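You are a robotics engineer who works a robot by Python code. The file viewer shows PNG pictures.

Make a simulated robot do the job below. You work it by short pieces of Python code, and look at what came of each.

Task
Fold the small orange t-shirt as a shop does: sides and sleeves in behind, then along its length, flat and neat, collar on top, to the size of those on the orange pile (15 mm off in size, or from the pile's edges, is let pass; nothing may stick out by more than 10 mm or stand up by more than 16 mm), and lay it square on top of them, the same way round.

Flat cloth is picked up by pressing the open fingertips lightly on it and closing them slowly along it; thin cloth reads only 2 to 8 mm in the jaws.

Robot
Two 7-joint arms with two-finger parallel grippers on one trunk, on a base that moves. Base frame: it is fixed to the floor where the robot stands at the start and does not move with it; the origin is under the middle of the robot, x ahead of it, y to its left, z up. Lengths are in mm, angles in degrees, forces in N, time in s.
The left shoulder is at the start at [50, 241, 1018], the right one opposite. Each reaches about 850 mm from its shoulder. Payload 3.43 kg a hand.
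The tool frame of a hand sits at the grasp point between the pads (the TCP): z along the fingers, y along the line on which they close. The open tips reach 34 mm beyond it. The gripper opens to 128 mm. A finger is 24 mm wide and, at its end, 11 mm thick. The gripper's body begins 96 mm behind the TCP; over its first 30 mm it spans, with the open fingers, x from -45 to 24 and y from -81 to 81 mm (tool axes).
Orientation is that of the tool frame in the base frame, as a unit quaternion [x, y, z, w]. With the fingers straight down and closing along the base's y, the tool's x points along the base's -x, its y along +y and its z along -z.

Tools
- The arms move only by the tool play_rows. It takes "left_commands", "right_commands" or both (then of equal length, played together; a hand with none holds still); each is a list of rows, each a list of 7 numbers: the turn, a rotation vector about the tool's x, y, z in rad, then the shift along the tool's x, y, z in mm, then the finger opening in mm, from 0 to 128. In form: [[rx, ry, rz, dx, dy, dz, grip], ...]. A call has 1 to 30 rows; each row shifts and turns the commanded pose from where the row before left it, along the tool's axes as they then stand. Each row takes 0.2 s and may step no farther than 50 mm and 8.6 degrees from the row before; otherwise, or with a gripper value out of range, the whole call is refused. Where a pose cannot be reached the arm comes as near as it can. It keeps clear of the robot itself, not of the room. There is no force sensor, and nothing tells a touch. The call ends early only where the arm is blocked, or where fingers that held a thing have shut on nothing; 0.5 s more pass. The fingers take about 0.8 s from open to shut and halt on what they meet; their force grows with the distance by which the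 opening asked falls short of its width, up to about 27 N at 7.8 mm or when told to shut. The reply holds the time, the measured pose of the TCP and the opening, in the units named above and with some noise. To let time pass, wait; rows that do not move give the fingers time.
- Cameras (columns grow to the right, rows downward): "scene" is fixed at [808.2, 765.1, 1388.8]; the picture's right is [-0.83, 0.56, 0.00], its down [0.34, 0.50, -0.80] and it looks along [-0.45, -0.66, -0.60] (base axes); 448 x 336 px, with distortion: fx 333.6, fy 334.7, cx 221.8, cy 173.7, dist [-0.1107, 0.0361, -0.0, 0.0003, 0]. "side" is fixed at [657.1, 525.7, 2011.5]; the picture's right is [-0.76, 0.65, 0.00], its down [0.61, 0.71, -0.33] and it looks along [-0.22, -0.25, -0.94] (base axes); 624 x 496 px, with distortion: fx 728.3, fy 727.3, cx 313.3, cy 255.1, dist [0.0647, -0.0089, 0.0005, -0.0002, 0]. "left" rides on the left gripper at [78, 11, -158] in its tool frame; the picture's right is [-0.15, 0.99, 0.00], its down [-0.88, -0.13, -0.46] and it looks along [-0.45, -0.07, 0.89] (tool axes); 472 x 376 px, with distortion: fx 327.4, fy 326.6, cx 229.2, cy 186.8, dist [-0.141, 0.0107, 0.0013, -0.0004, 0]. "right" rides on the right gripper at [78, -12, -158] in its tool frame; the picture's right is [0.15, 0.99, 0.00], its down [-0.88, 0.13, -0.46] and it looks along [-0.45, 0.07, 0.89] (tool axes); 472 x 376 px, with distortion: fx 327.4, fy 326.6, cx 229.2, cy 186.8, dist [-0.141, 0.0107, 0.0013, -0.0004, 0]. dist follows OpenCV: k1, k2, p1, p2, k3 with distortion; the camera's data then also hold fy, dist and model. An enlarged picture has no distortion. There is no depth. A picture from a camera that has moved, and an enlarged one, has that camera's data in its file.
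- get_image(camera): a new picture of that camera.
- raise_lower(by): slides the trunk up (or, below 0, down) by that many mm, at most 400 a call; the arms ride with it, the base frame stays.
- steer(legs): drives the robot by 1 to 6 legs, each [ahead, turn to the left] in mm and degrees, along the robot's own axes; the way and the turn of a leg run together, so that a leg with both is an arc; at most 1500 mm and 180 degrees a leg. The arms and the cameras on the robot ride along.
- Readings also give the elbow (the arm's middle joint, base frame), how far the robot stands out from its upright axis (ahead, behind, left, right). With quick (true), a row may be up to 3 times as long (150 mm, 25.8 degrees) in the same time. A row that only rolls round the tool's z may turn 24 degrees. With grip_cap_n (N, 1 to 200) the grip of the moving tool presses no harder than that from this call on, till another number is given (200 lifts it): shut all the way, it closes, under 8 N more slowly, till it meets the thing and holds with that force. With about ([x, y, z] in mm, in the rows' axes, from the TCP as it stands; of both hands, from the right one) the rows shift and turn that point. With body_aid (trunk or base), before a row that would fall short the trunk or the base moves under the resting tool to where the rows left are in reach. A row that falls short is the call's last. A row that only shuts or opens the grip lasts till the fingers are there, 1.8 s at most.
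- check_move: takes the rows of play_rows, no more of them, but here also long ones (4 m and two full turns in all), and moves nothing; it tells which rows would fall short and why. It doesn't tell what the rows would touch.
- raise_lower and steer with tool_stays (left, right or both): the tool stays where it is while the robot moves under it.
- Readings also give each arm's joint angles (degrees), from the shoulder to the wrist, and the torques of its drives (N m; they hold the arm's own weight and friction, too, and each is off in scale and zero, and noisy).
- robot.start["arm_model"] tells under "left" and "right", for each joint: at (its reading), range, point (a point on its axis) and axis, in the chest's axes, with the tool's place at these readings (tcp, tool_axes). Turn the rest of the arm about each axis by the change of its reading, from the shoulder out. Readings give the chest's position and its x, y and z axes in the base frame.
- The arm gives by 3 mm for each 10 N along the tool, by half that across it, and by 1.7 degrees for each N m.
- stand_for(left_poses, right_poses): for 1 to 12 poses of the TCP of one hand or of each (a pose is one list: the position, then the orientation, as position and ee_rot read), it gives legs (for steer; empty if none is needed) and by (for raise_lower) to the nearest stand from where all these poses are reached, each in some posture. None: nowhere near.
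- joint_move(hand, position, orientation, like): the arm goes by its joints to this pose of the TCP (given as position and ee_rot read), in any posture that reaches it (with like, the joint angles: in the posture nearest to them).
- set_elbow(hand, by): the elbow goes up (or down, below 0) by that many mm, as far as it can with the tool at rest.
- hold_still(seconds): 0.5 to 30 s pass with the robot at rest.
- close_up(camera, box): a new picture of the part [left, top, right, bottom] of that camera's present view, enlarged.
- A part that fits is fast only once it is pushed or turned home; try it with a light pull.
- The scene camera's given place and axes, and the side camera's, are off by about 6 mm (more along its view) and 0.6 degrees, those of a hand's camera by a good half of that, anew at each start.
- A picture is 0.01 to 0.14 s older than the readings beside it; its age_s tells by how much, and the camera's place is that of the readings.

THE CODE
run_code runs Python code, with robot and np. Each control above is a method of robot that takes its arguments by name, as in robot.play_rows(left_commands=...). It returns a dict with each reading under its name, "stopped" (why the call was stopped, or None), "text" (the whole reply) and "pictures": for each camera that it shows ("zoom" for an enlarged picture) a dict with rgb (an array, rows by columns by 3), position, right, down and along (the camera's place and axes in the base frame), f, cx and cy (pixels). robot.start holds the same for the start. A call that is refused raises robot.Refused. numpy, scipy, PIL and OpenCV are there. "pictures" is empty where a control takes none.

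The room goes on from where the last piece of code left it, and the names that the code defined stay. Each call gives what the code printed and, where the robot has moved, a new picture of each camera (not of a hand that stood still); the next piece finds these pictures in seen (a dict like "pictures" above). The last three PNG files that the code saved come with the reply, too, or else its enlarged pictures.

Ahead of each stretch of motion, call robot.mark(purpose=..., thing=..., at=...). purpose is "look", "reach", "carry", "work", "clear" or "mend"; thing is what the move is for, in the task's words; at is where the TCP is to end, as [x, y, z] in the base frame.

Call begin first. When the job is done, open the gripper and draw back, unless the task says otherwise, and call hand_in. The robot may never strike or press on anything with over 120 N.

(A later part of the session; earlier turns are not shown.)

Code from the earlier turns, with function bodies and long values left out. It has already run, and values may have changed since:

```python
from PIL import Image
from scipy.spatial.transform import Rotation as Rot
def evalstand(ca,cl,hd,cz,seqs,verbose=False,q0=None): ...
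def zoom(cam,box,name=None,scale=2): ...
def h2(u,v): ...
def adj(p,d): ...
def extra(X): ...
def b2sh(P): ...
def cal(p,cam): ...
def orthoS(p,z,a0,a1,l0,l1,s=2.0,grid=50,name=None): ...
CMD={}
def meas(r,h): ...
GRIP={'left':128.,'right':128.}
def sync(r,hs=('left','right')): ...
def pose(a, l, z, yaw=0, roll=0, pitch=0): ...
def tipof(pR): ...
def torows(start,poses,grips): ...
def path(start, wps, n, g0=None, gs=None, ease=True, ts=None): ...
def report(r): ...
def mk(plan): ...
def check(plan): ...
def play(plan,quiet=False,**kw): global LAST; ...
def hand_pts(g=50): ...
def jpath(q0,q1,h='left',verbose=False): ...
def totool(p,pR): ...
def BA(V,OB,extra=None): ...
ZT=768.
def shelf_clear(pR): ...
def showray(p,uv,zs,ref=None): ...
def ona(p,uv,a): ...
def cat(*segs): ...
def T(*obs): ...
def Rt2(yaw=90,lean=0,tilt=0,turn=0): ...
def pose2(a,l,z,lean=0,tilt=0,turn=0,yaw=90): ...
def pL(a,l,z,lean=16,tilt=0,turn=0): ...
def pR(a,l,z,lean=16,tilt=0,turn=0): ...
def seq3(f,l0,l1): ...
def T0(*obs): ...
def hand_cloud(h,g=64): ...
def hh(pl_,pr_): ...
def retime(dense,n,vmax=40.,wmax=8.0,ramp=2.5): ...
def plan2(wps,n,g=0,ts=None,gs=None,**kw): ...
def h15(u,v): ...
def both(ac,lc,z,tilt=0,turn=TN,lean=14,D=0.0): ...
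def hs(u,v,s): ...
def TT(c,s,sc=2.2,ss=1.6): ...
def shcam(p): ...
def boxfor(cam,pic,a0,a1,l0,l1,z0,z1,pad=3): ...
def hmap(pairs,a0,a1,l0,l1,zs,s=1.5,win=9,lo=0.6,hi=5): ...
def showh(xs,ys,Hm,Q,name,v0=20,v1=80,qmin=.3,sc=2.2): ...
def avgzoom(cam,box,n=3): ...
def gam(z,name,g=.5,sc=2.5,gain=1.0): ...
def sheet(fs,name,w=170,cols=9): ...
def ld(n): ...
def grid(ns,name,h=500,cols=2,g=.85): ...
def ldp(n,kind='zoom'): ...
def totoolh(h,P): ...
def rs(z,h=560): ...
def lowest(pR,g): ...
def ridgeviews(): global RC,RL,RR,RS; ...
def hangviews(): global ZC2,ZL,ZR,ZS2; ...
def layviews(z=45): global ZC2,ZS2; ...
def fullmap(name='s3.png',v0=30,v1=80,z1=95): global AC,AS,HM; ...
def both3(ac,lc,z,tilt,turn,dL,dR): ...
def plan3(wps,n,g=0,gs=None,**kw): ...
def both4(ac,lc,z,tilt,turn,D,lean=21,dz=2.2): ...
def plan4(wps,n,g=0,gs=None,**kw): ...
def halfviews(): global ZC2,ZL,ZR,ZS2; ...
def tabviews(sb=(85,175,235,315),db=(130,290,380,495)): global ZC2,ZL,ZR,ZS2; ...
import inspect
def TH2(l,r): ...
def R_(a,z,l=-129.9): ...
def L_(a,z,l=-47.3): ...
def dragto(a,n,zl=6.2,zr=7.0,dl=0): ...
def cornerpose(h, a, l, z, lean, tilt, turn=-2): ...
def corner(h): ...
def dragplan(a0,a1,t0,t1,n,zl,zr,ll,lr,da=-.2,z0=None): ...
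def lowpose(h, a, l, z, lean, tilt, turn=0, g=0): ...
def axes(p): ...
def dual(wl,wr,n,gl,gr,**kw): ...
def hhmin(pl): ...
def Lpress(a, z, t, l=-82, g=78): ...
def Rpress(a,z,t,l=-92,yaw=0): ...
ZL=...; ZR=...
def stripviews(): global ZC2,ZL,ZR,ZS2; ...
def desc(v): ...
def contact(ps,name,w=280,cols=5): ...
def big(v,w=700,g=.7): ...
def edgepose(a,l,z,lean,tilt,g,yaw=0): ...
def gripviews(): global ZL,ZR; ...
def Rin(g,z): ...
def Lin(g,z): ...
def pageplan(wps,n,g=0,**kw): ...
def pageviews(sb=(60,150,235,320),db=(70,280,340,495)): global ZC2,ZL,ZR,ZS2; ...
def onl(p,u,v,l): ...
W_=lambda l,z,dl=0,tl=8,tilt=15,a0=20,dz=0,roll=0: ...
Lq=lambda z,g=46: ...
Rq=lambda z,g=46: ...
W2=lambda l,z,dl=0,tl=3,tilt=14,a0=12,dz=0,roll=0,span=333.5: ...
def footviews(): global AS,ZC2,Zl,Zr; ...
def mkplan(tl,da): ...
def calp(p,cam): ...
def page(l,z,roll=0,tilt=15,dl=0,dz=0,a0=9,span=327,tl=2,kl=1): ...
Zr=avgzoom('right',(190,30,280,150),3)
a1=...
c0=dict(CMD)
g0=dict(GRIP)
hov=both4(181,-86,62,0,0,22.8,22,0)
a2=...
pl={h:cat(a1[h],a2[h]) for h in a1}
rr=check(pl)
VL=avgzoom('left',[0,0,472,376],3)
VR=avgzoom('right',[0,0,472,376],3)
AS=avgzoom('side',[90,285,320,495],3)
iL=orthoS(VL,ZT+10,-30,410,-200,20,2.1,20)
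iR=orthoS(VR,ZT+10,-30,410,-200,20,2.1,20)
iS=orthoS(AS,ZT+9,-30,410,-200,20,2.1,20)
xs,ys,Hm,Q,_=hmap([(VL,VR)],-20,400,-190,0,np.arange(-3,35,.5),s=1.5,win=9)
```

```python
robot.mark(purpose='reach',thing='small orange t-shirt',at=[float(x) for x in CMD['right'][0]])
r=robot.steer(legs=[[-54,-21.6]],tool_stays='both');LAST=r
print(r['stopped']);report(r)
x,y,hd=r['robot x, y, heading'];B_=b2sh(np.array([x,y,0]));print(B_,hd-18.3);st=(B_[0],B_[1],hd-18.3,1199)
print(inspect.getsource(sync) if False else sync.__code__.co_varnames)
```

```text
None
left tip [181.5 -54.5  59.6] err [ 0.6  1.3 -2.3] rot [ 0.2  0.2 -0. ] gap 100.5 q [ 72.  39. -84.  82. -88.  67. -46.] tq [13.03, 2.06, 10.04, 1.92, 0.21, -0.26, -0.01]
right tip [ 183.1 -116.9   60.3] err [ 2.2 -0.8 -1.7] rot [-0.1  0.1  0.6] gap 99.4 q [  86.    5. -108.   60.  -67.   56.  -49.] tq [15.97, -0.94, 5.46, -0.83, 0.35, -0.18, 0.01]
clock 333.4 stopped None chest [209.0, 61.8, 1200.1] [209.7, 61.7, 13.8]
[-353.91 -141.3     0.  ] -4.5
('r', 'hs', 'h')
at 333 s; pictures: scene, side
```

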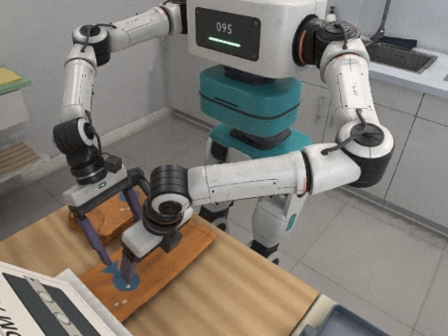

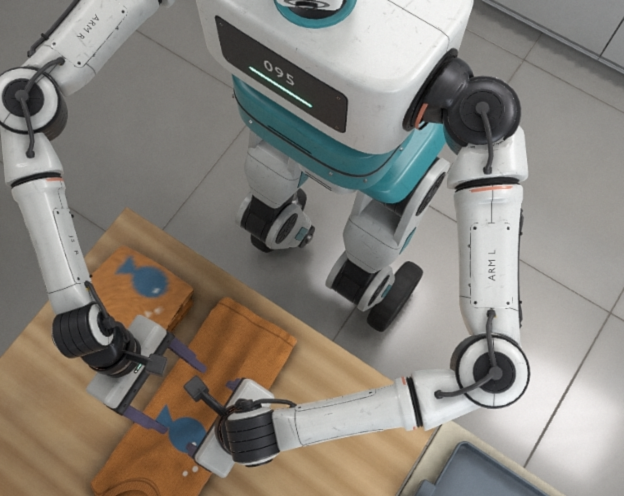

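```python
for h in CMD:
    p=np.array(LAST[h+'_position'],float);R=Rot.from_quat(LAST[h+'_ee_rot']).as_matrix()
    CMD[h]=(p+np.array([0,0,1.4]),R)
def ridge(ac,lc,z,tilt=0,turn=-1,w=30,lean=22):return both4(ac,lc,z,tilt,turn,52.8-w,lean,0)
def ridgeplan(wps,n,gs,**kw):
    B=[ridge(*w) for w in wps];return dual([b[0] for b in B],[b[1] for b in B],n,gs,gs,**kw)
b=ridge(181,-91.5,10.2,1.2);print(lowest(b[0],100),lowest(b[1],100),hh(*b))
pl=ridgeplan([(181,-91.5,26,1.2),(181,-91.5,10.4,1.2)],7,[100,100])
rr=check(pl)
if 'every row is in reach' in rr['text'] and hhmin(pl)>=24:
    robot.mark(purpose='reach',thing='small orange t-shirt',at=[float(x) for x in pl['right'][0][-1][0]])
    play(pl)
```

```text
[120.8 -49.3   4.4] [ 119.4 -131.6    4.4] 36
left_commands 7 max step 12.7 0.6
right_commands 7 max step 12.8 0.7
every row is in reach
left tip [181.3 -61.8  10.4] err [-0.1 -0.3 -0. ] rot [0.1 0.3 0.2] gap 99.3 q [ 67.  36. -85.  78. -90.  62. -49.] tq [12.06, 1.79, 8.05, 2.21, 0.0, -0.12, 0.01]
right tip [ 180.7 -121.6   11.3] err [ 0.3 -0.3  0.9] rot [0.3 0.  0.3] gap 99.4 q [  81.    6. -110.   58.  -70.   51.  -49.] tq [14.32, -0.74, 3.78, -0.98, 0.0, 0.0, 0.0]
clock 335.4 stopped None chest [208.4, 61.5, 1200.3] [209.6, 61.7, 13.8]
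at 335 s; pictures: scene, right, left, side
```

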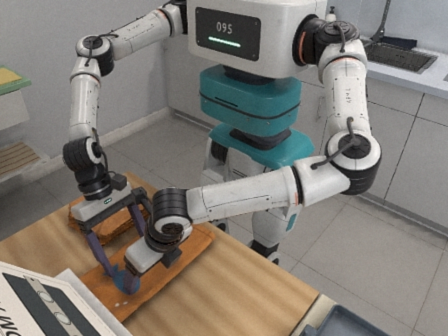

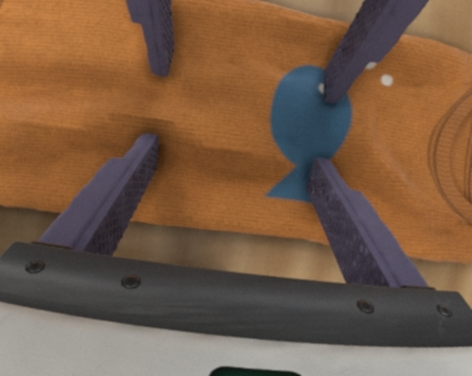

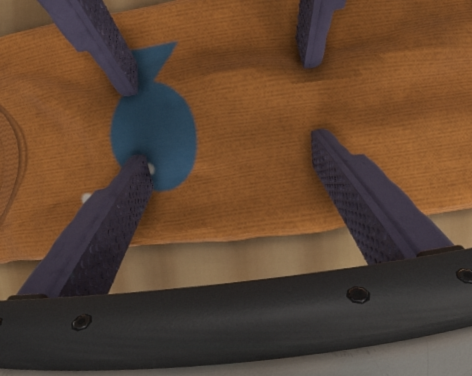

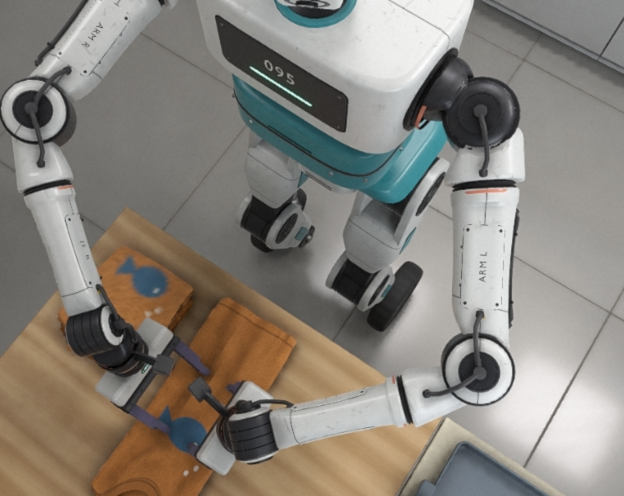

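```python
def rz(zl,zr,t):return ridge(181,-91.5,zl,t)[0],ridge(181,-91.5,zr,t)[1]
B=rz(9.2,10.0,1.2);G_=[100,92,84,76,68,60]
pl={'left':([B[0]]*6,G_),'right':([B[1]]*6,G_)}
robot.mark(purpose='reach',thing='small orange t-shirt',at=[float(x) for x in B[1][0]])
play(pl);pageviews((60,175,245,335),(70,280,370,495))
```

```text
left tip [181.3 -61.9  10. ] err [-0.2 -0.5  0.8] rot [ 0.1 -0.   0.1] gap 59.2 q [ 67.  36. -85.  79. -91.  61. -49.] tq [11.83, 2.21, 7.42, 2.34, -0.1, -0.33, 0.05]
right tip [ 181.1 -121.4   11.4] err [ 0.5 -0.   1.4] rot [ 0.2 -0.3  0.2] gap 58.1 q [  81.    6. -110.   59.  -70.   50.  -49.] tq [13.45, -0.92, 4.11, -0.89, 0.23, 0.19, -0.01]
clock 338.6 stopped None chest [208.3, 61.6, 1200.2] [209.6, 61.8, 13.8]
at 339 s; pictures: scene, right, left, side, s1.png, s2.png, s3.png
```

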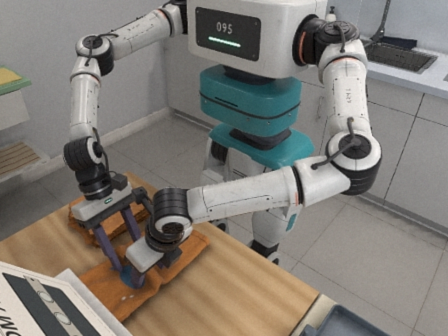

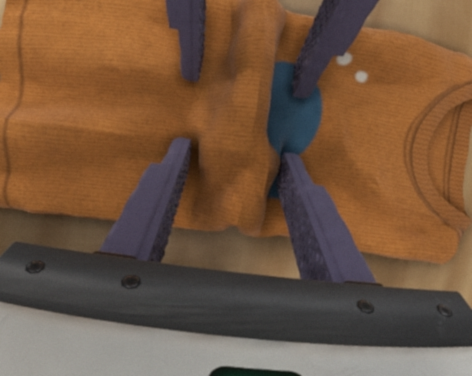

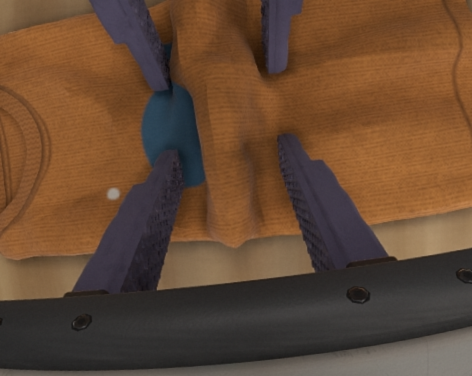

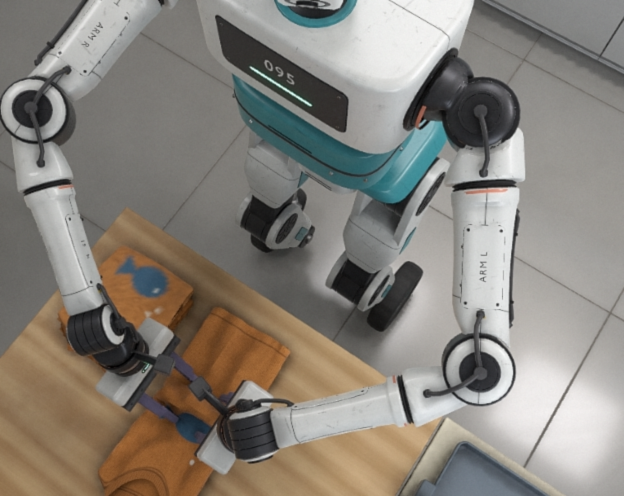

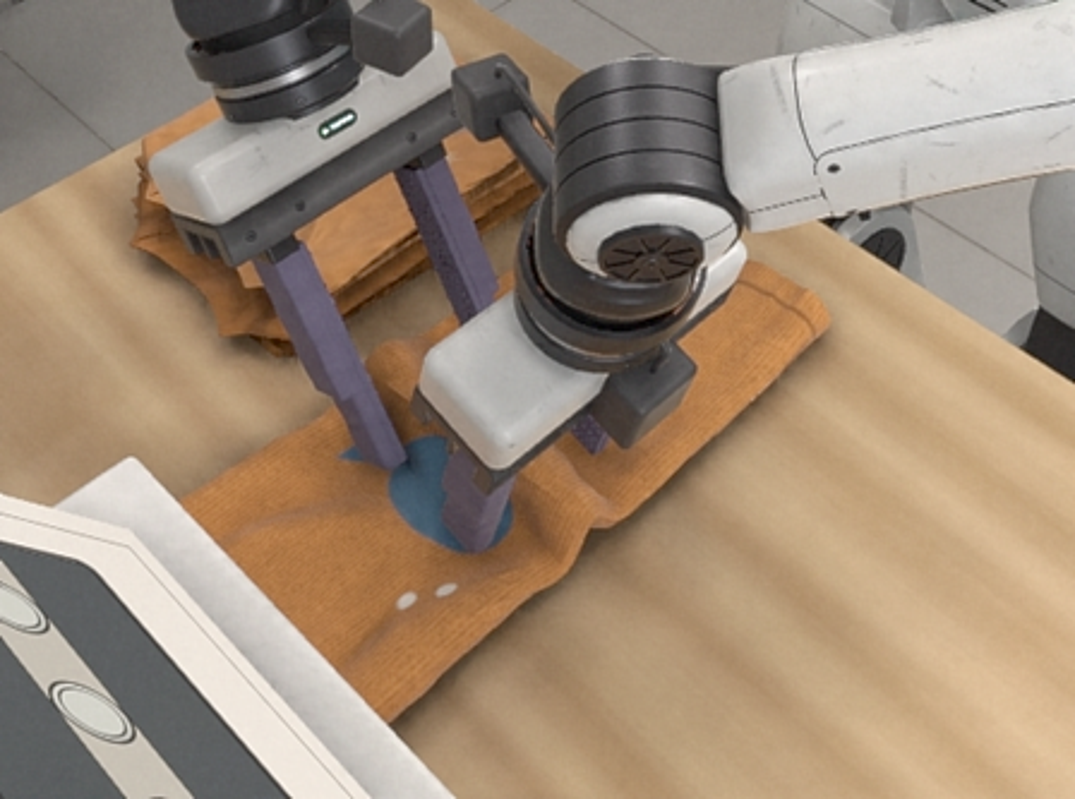

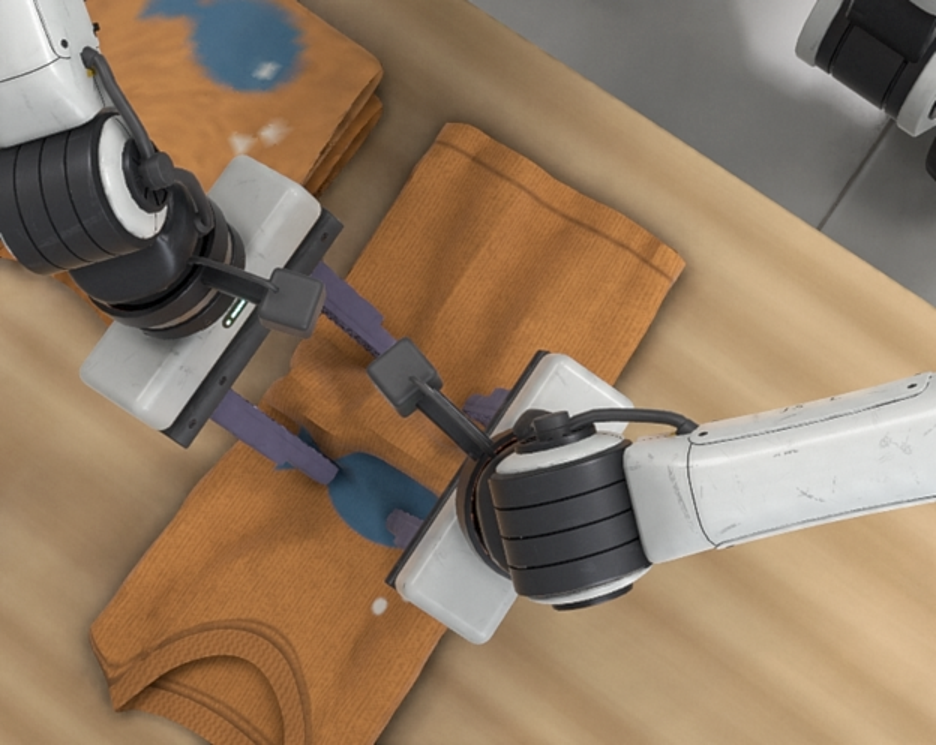

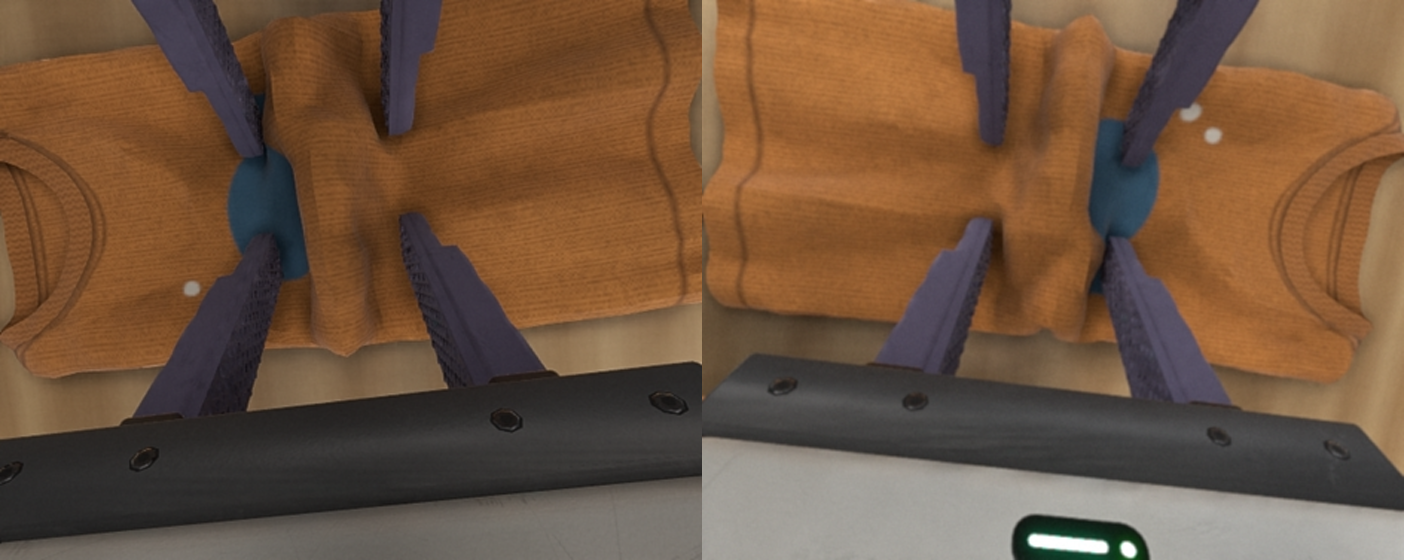

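```python
G_=[52,44,36,28,21,15,0,0]
Bs=[rz(9.4+.1*i,10.3+.1*i,1.2) for i in range(8)]
pl={'left':([b[0] for b in Bs],G_),'right':([b[1] for b in Bs],G_)}
robot.mark(purpose='reach',thing='small orange t-shirt',at=[float(x) for x in Bs[-1][1][0]])
play(pl);pageviews((85,185,225,325),(110,300,340,495))
```

```text
left tip [181.1 -61.1   9.9] err [-0.5  0.4 -0.2] rot [-0.1 -0.2 -0.1] gap 8.5 q [ 66.  37. -85.  79. -91.  61. -49.] tq [11.76, 2.0, 8.11, 2.39, 0.12, -0.01, 0.04]
right tip [ 181.1 -121.6   11.5] err [ 0.3 -0.   0.5] rot [-0.2 -0.5 -0.2] gap 8.1 q [  81.    6. -111.   59.  -70.   50.  -48.] tq [13.82, -0.93, 3.91, -0.66, 0.18, 0.19, 0.03]
clock 347.2 stopped None chest [208.6, 61.6, 1200.2] [209.6, 61.7, 13.8]
at 347 s; pictures: scene, right, left, side, s1.png, s2.png, s3.png
```

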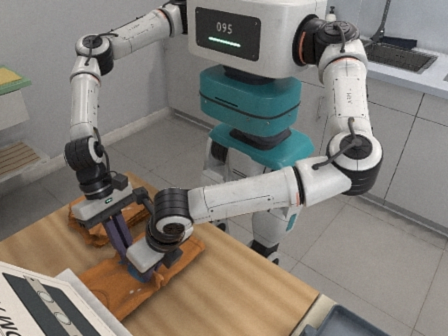

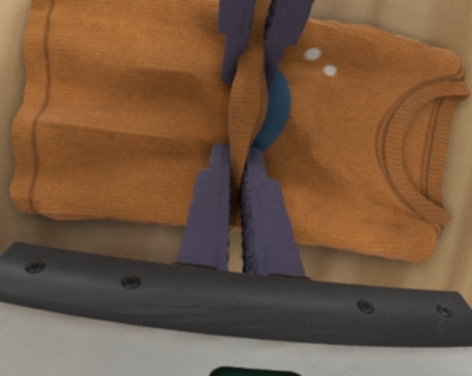

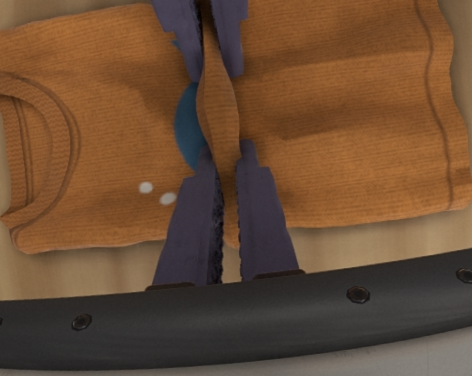

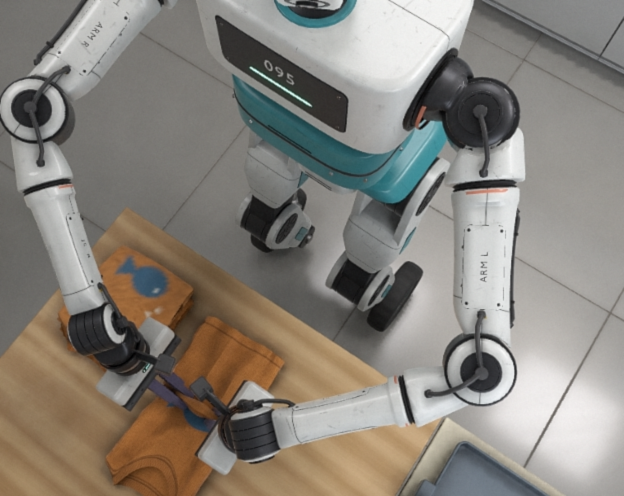

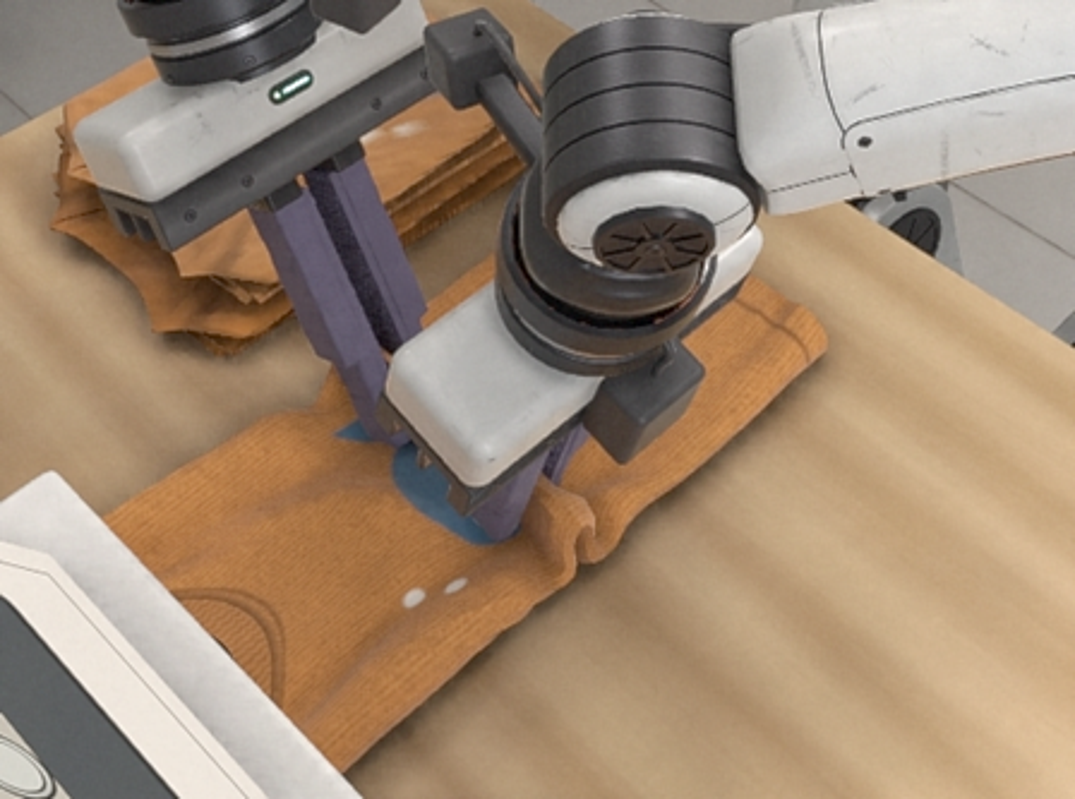

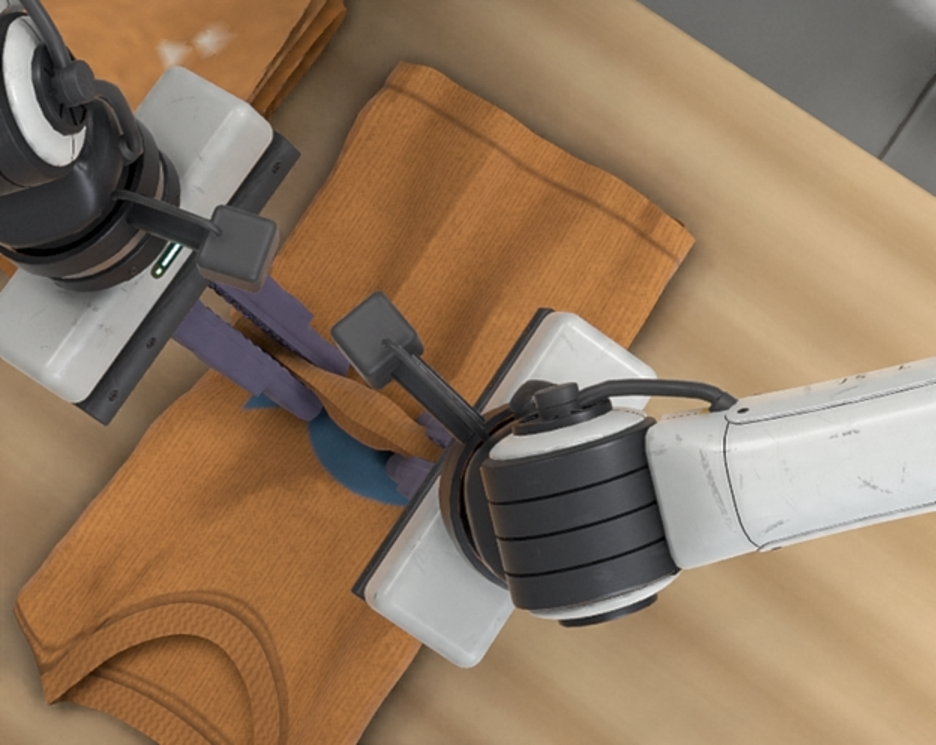

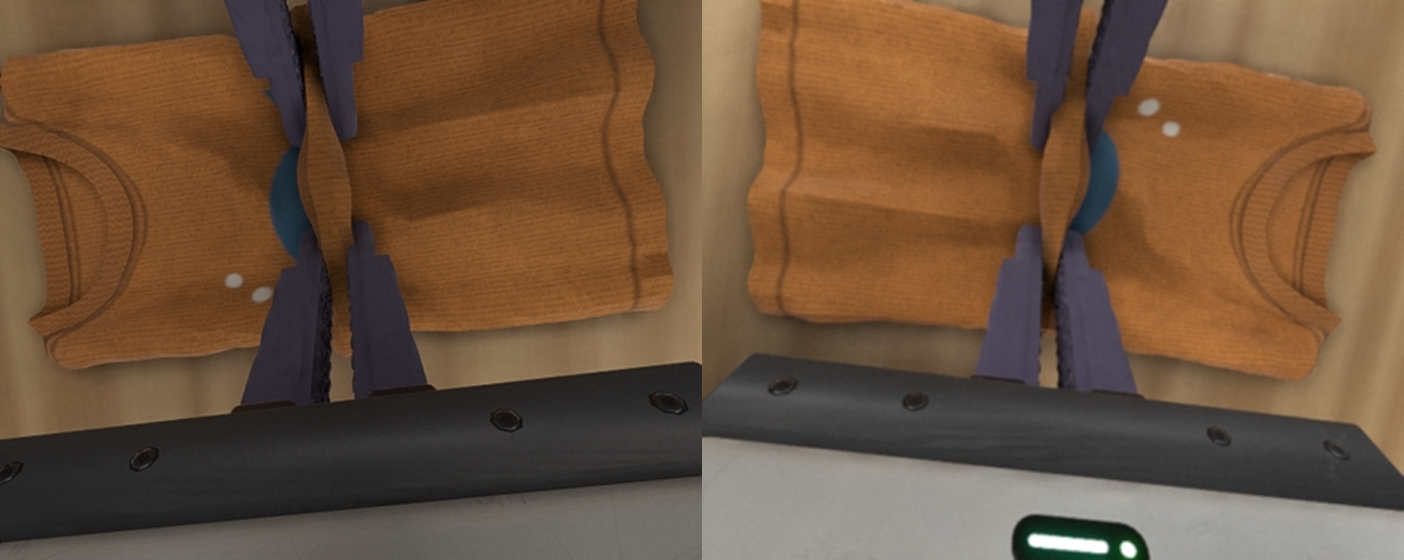

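```python
AS=avgzoom('side',[110,300,330,495],3)
Image.fromarray(orthoS(AS,ZT+9,20,360,-200,20,2.4,20)).save('s1.png')
PS=avgzoom('side',[45,250,200,385],3);PC=avgzoom('scene',[57,172,160,250],3)
Image.fromarray(orthoS(PS,ZT+33,-10,240,-410,-180,3.6,20)).save('s2.png')
iL=orthoS(ZL,ZT+9,20,360,-200,20,2.4,20);iR=orthoS(ZR,ZT+9,20,360,-200,20,2.4,20);Image.fromarray(np.hstack([iL,iR])).save('s3.png')
```

```text
at 347 s; pictures: s1.png, s2.png, s3.png
```

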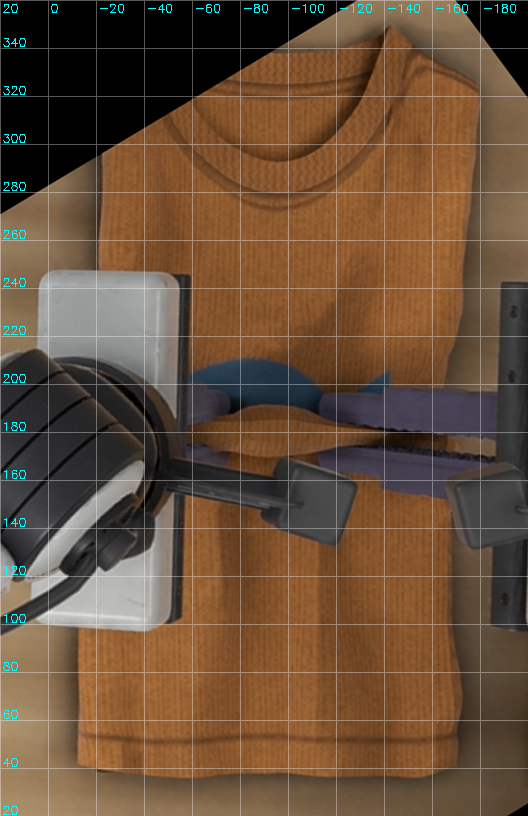

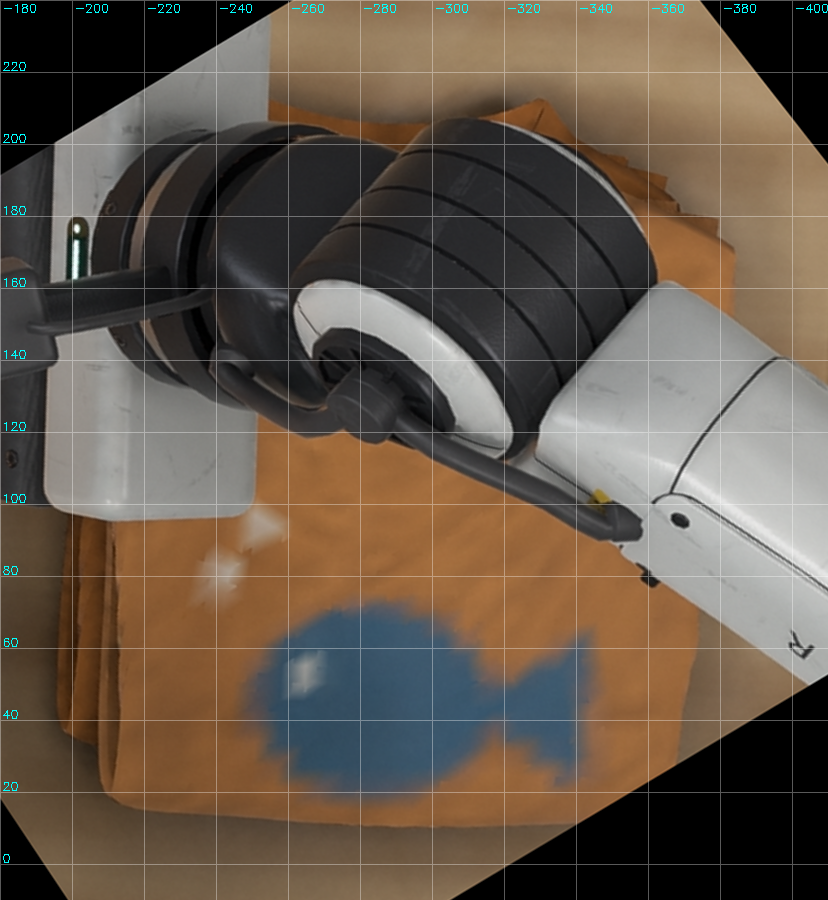

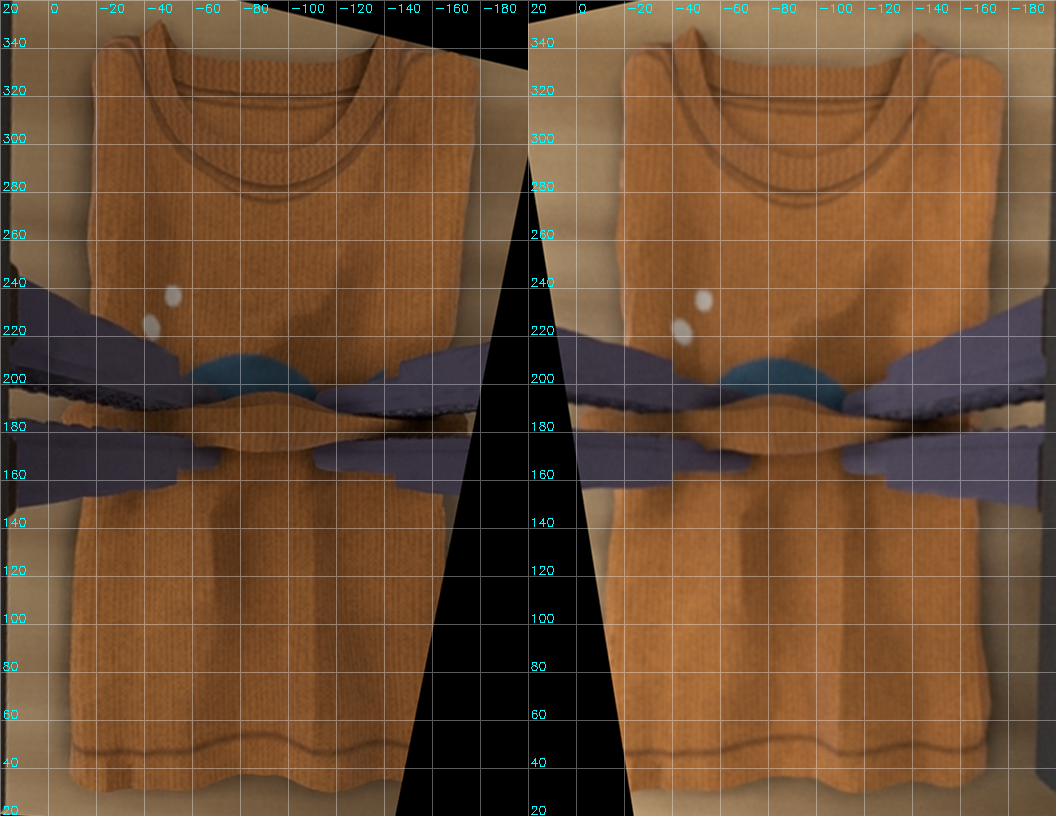

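```python
def rg(g,dz,t=0):
    a=181+(max(g,8.3)-8.3)/2
    return ridge(a,-91.5,9.4+dz,t)[0],ridge(a,-91.5,10.5+dz,t)[1]
S_=[(14,4,1),(18,10,.5),(27,13,0),(27,9,-.5),(27,3,-1),(27,0,-1),(22,0,-1),(17,0,-1),(13,.2,-1),(0,.5,-1),(0,.5,-1)]
Bs=[rg(*s) for s in S_];G_=[s[0] for s in S_]
pl={'left':([b[0] for b in Bs],G_),'right':([b[1] for b in Bs],G_)}
rr=check(pl)
if 'every row is in reach' in rr['text'] and hhmin(pl)>=24:
    robot.mark(purpose='mend',thing='small orange t-shirt',at=[float(x) for x in Bs[-1][1][0]])
    play(pl)
    ZC2=avgzoom('scene',(85,185,225,325),2);gam(ZC2,'s2.png',.8,2.4,1.1)
    AS=avgzoom('side',[110,300,330,495],3);ZL=cal(zoom('left',[0,0,472,376]),'left');ZR=cal(zoom('right',[0,0,472,376]),'right')
    Image.fromarray(np.hstack([orthoS(p,ZT+9,20,360,-200,20,2.1,20) for p in(AS,ZL,ZR)])).save('s3.png')
```

```text
left_commands 11 max step 6.4 0.5
right_commands 11 max step 6.4 0.5
every row is in reach
left tip [182.3 -61.9   9.8] err [ 0.7 -0.4 -0.1] rot [-0.  -0.3 -0. ] gap 8.2 q [ 67.  35. -84.  76. -89.  63. -51.] tq [10.89, 2.02, 7.19, 2.65, 0.12, 0.1, 0.1]
right tip [ 181.4 -121.    11.9] err [0.6 0.4 0.9] rot [ 0.2 -0.5 -0.2] gap 8.7 q [  80.    4. -109.   56.  -68.   53.  -50.] tq [13.48, -0.92, 3.71, -0.62, 0.34, 0.43, 0.02]
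clock 349.7 stopped None chest [208.5, 61.6, 1200.2] [209.7, 61.7, 13.8]
at 350 s; pictures: scene, side, s2.png, s3.png
```

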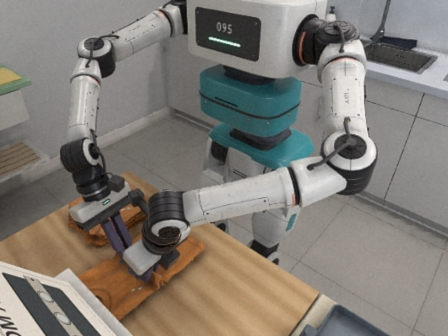

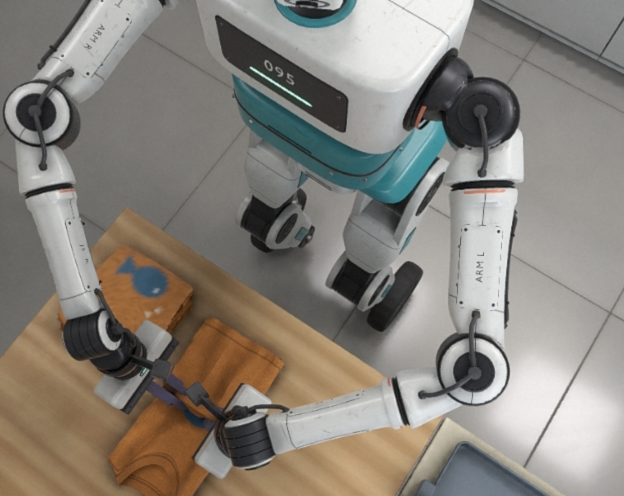

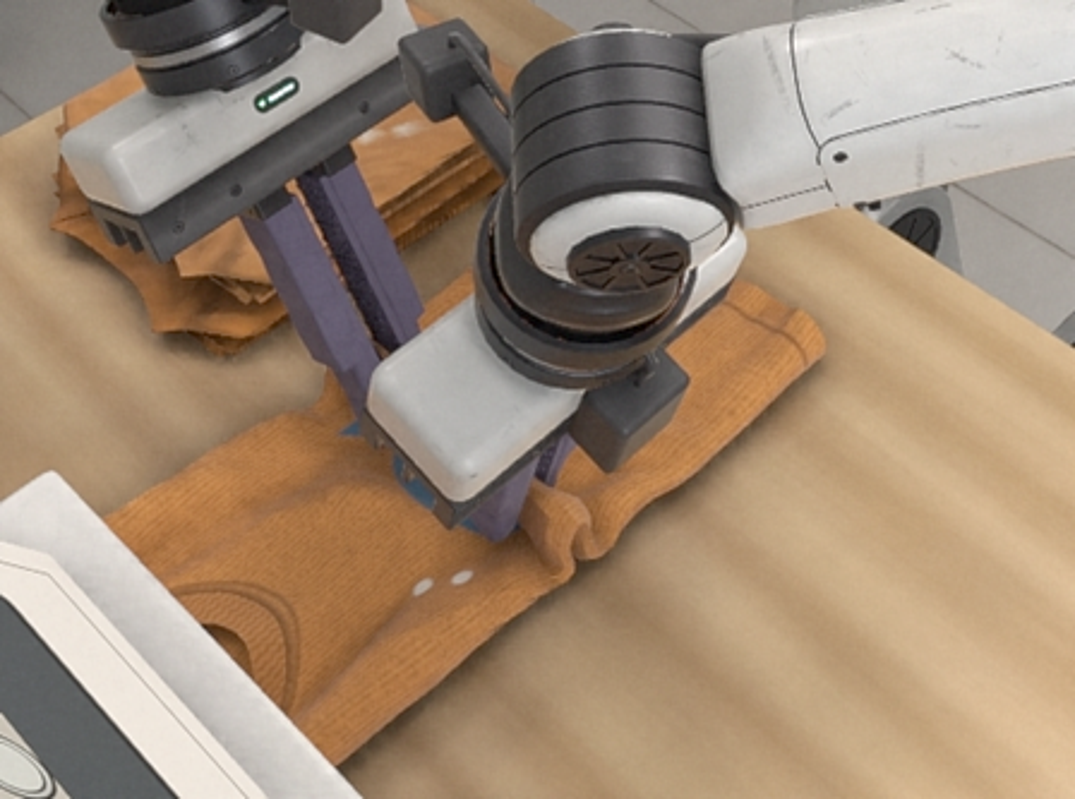

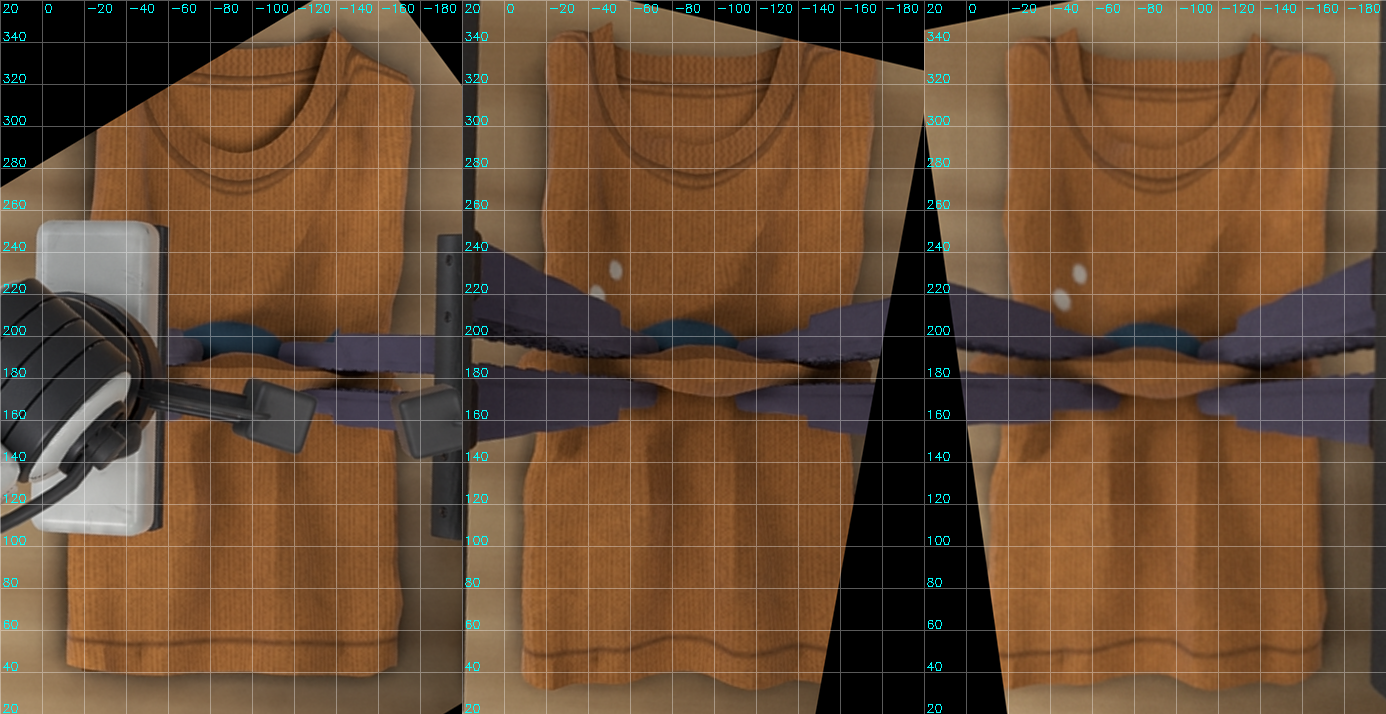

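```python
def rg(a,dz,t=0):
    return ridge(a,-91.5,9.0+dz,t)[0],ridge(a,-91.5,10.3+dz,t)[1]
S_=[(181,3,-1,0),(181,3,-1,15),(181,3,-1,15),(181,10,-1,15),(181,16,-1,15),(181,16,-1,28),(181,16,-1,28),(186,16,-1,28),(190,13,-1,28),(190,5,-1,28),(190,0,-1,28),(190,0,-1,28),(190,0,-1,28)]
Bs=[rg(*s[:3]) for s in S_];G_=[s[3] for s in S_]
pl={'left':([b[0] for b in Bs],G_),'right':([b[1] for b in Bs],G_)}
rr=check(pl)
def flatviews():
    global ZC2,AS,ZL,ZR
    ZC2=avgzoom('scene',(85,185,225,325),2);gam(ZC2,'s2.png',.8,2.4,1.1)
    AS=avgzoom('side',[110,300,330,495],3);ZL=cal(zoom('left',[0,0,472,376]),'left');ZR=cal(zoom('right',[0,0,472,376]),'right')
    Image.fromarray(np.hstack([orthoS(p,ZT+9,20,360,-200,20,2.1,20) for p in(AS,ZL,ZR)])).save('s3.png')
    Image.fromarray(np.hstack([rs(ZL),rs(ZR)])).save('s1.png')
if 'every row is in reach' in rr['text'] and hhmin(pl)>=24:
    robot.mark(purpose='mend',thing='small orange t-shirt',at=[float(x) for x in Bs[-1][1][0]])
    play(pl);flatviews()
```

```text
left_commands 13 max step 8.0 0.0
right_commands 13 max step 8.0 0.0
every row is in reach
left tip [190.6 -61.8  10.1] err [-0.2 -0.3  1.1] rot [-0.  -0.5 -0.1] gap 28.4 q [ 67.  34. -84.  73. -88.  64. -52.] tq [11.88, 2.01, 7.12, 2.39, -0.01, -0.19, 0.09]
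right tip [ 189.6 -122.2   12.1] err [ 0.1 -0.8  1.8] rot [ 0.2  0.1 -0.3] gap 27.8 q [  79.    3. -108.   51.  -67.   55.  -53.] tq [14.52, -0.94, 3.56, -0.27, 0.16, -0.15, 0.06]
clock 352.9 stopped None chest [208.2, 61.4, 1200.4] [209.6, 61.7, 13.8]
at 353 s; pictures: scene, right, left, side, s2.png, s3.png, s1.png
```

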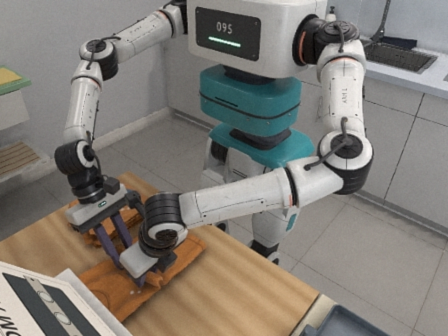

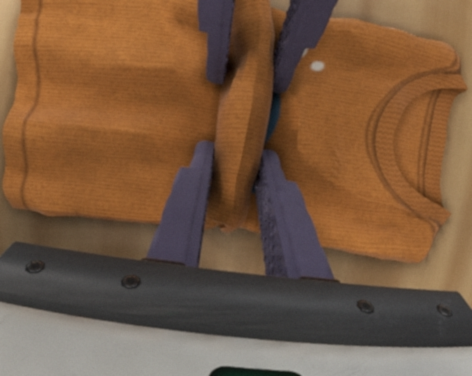

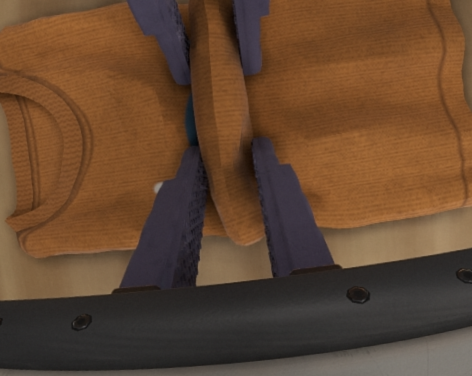

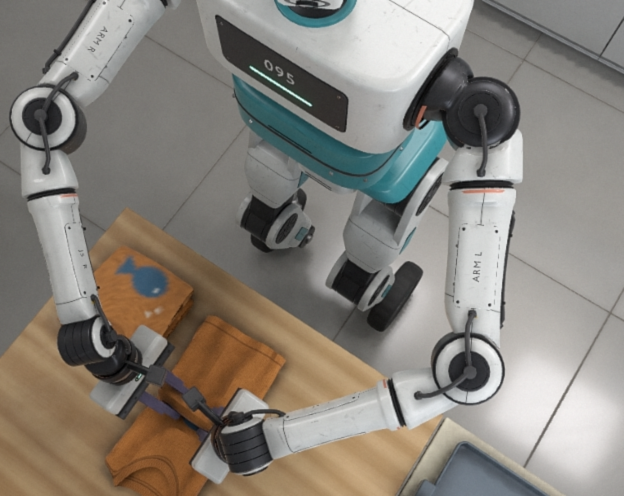

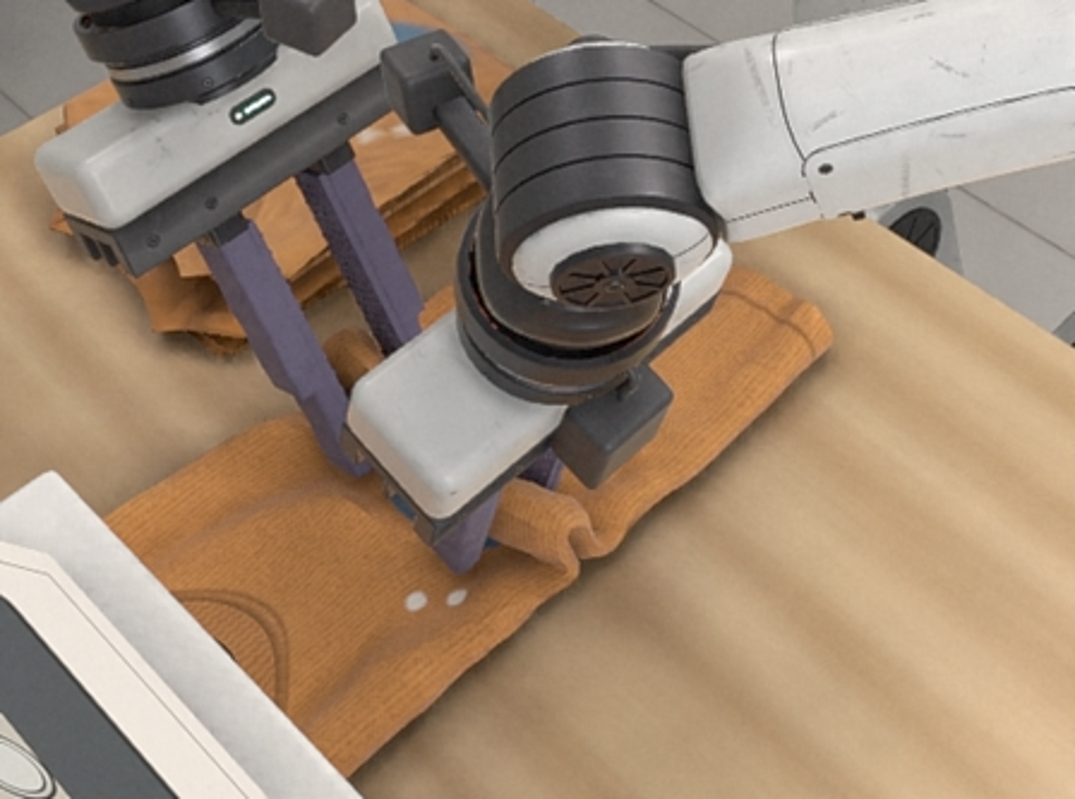

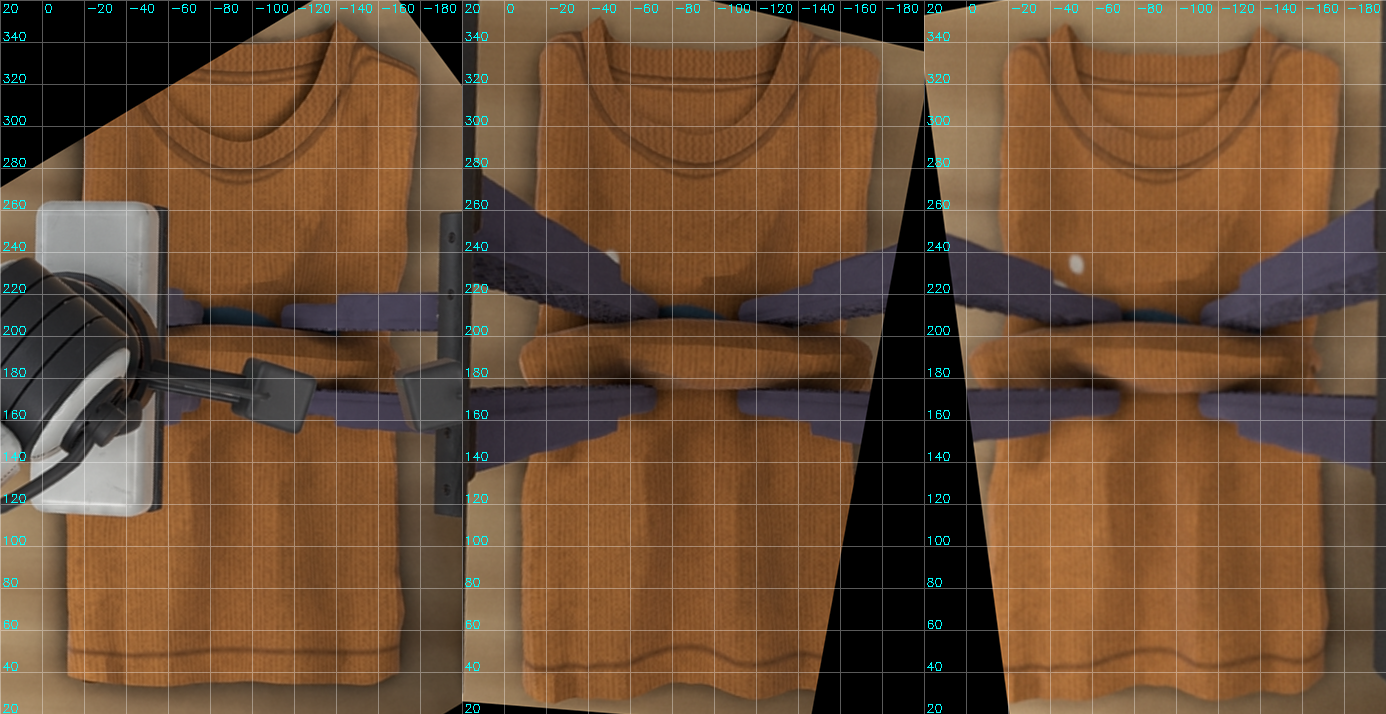

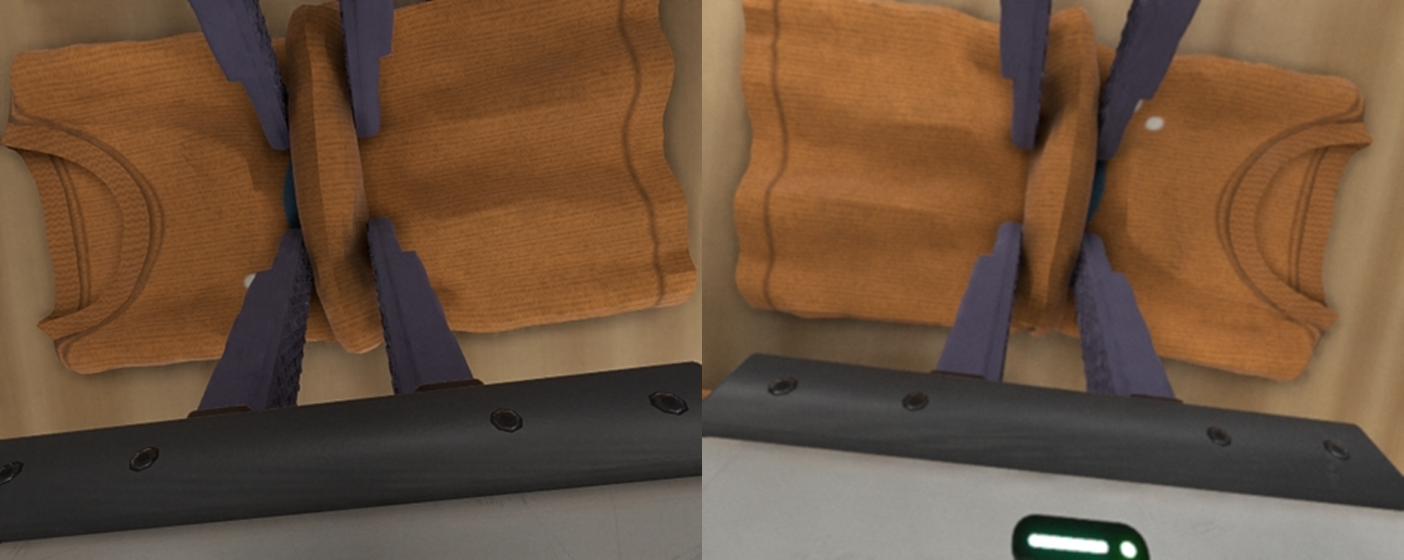

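```python
G_=[24,20,16,13,0,0]
B=rg(190,0.2,-1)
pl={'left':([B[0]]*6,G_),'right':([B[1]]*6,G_)}
robot.mark(purpose='reach',thing='small orange t-shirt',at=[float(x) for x in B[1][0]])
play(pl);flatviews()
```

```text
left tip [190.1 -62.1  10.2] err [-0.6 -0.5  1. ] rot [-0.3 -0.3 -0. ] gap 8.4 q [ 67.  34. -84.  73. -88.  64. -52.] tq [11.79, 2.47, 7.52, 2.0, -0.01, 0.05, 0.04]
right tip [ 189.9 -121.2   12.8] err [0.4 0.3 2.3] rot [-0.  -0.2  0.3] gap 8.1 q [  79.    3. -108.   51.  -67.   55.  -54.] tq [13.45, -0.95, 3.29, -0.83, 0.11, 0.19, 0.04]
clock 357.2 stopped None chest [208.3, 61.4, 1200.2] [209.7, 61.7, 13.8]
at 357 s; pictures: scene, right, left, side, s2.png, s3.png, s1.png
```

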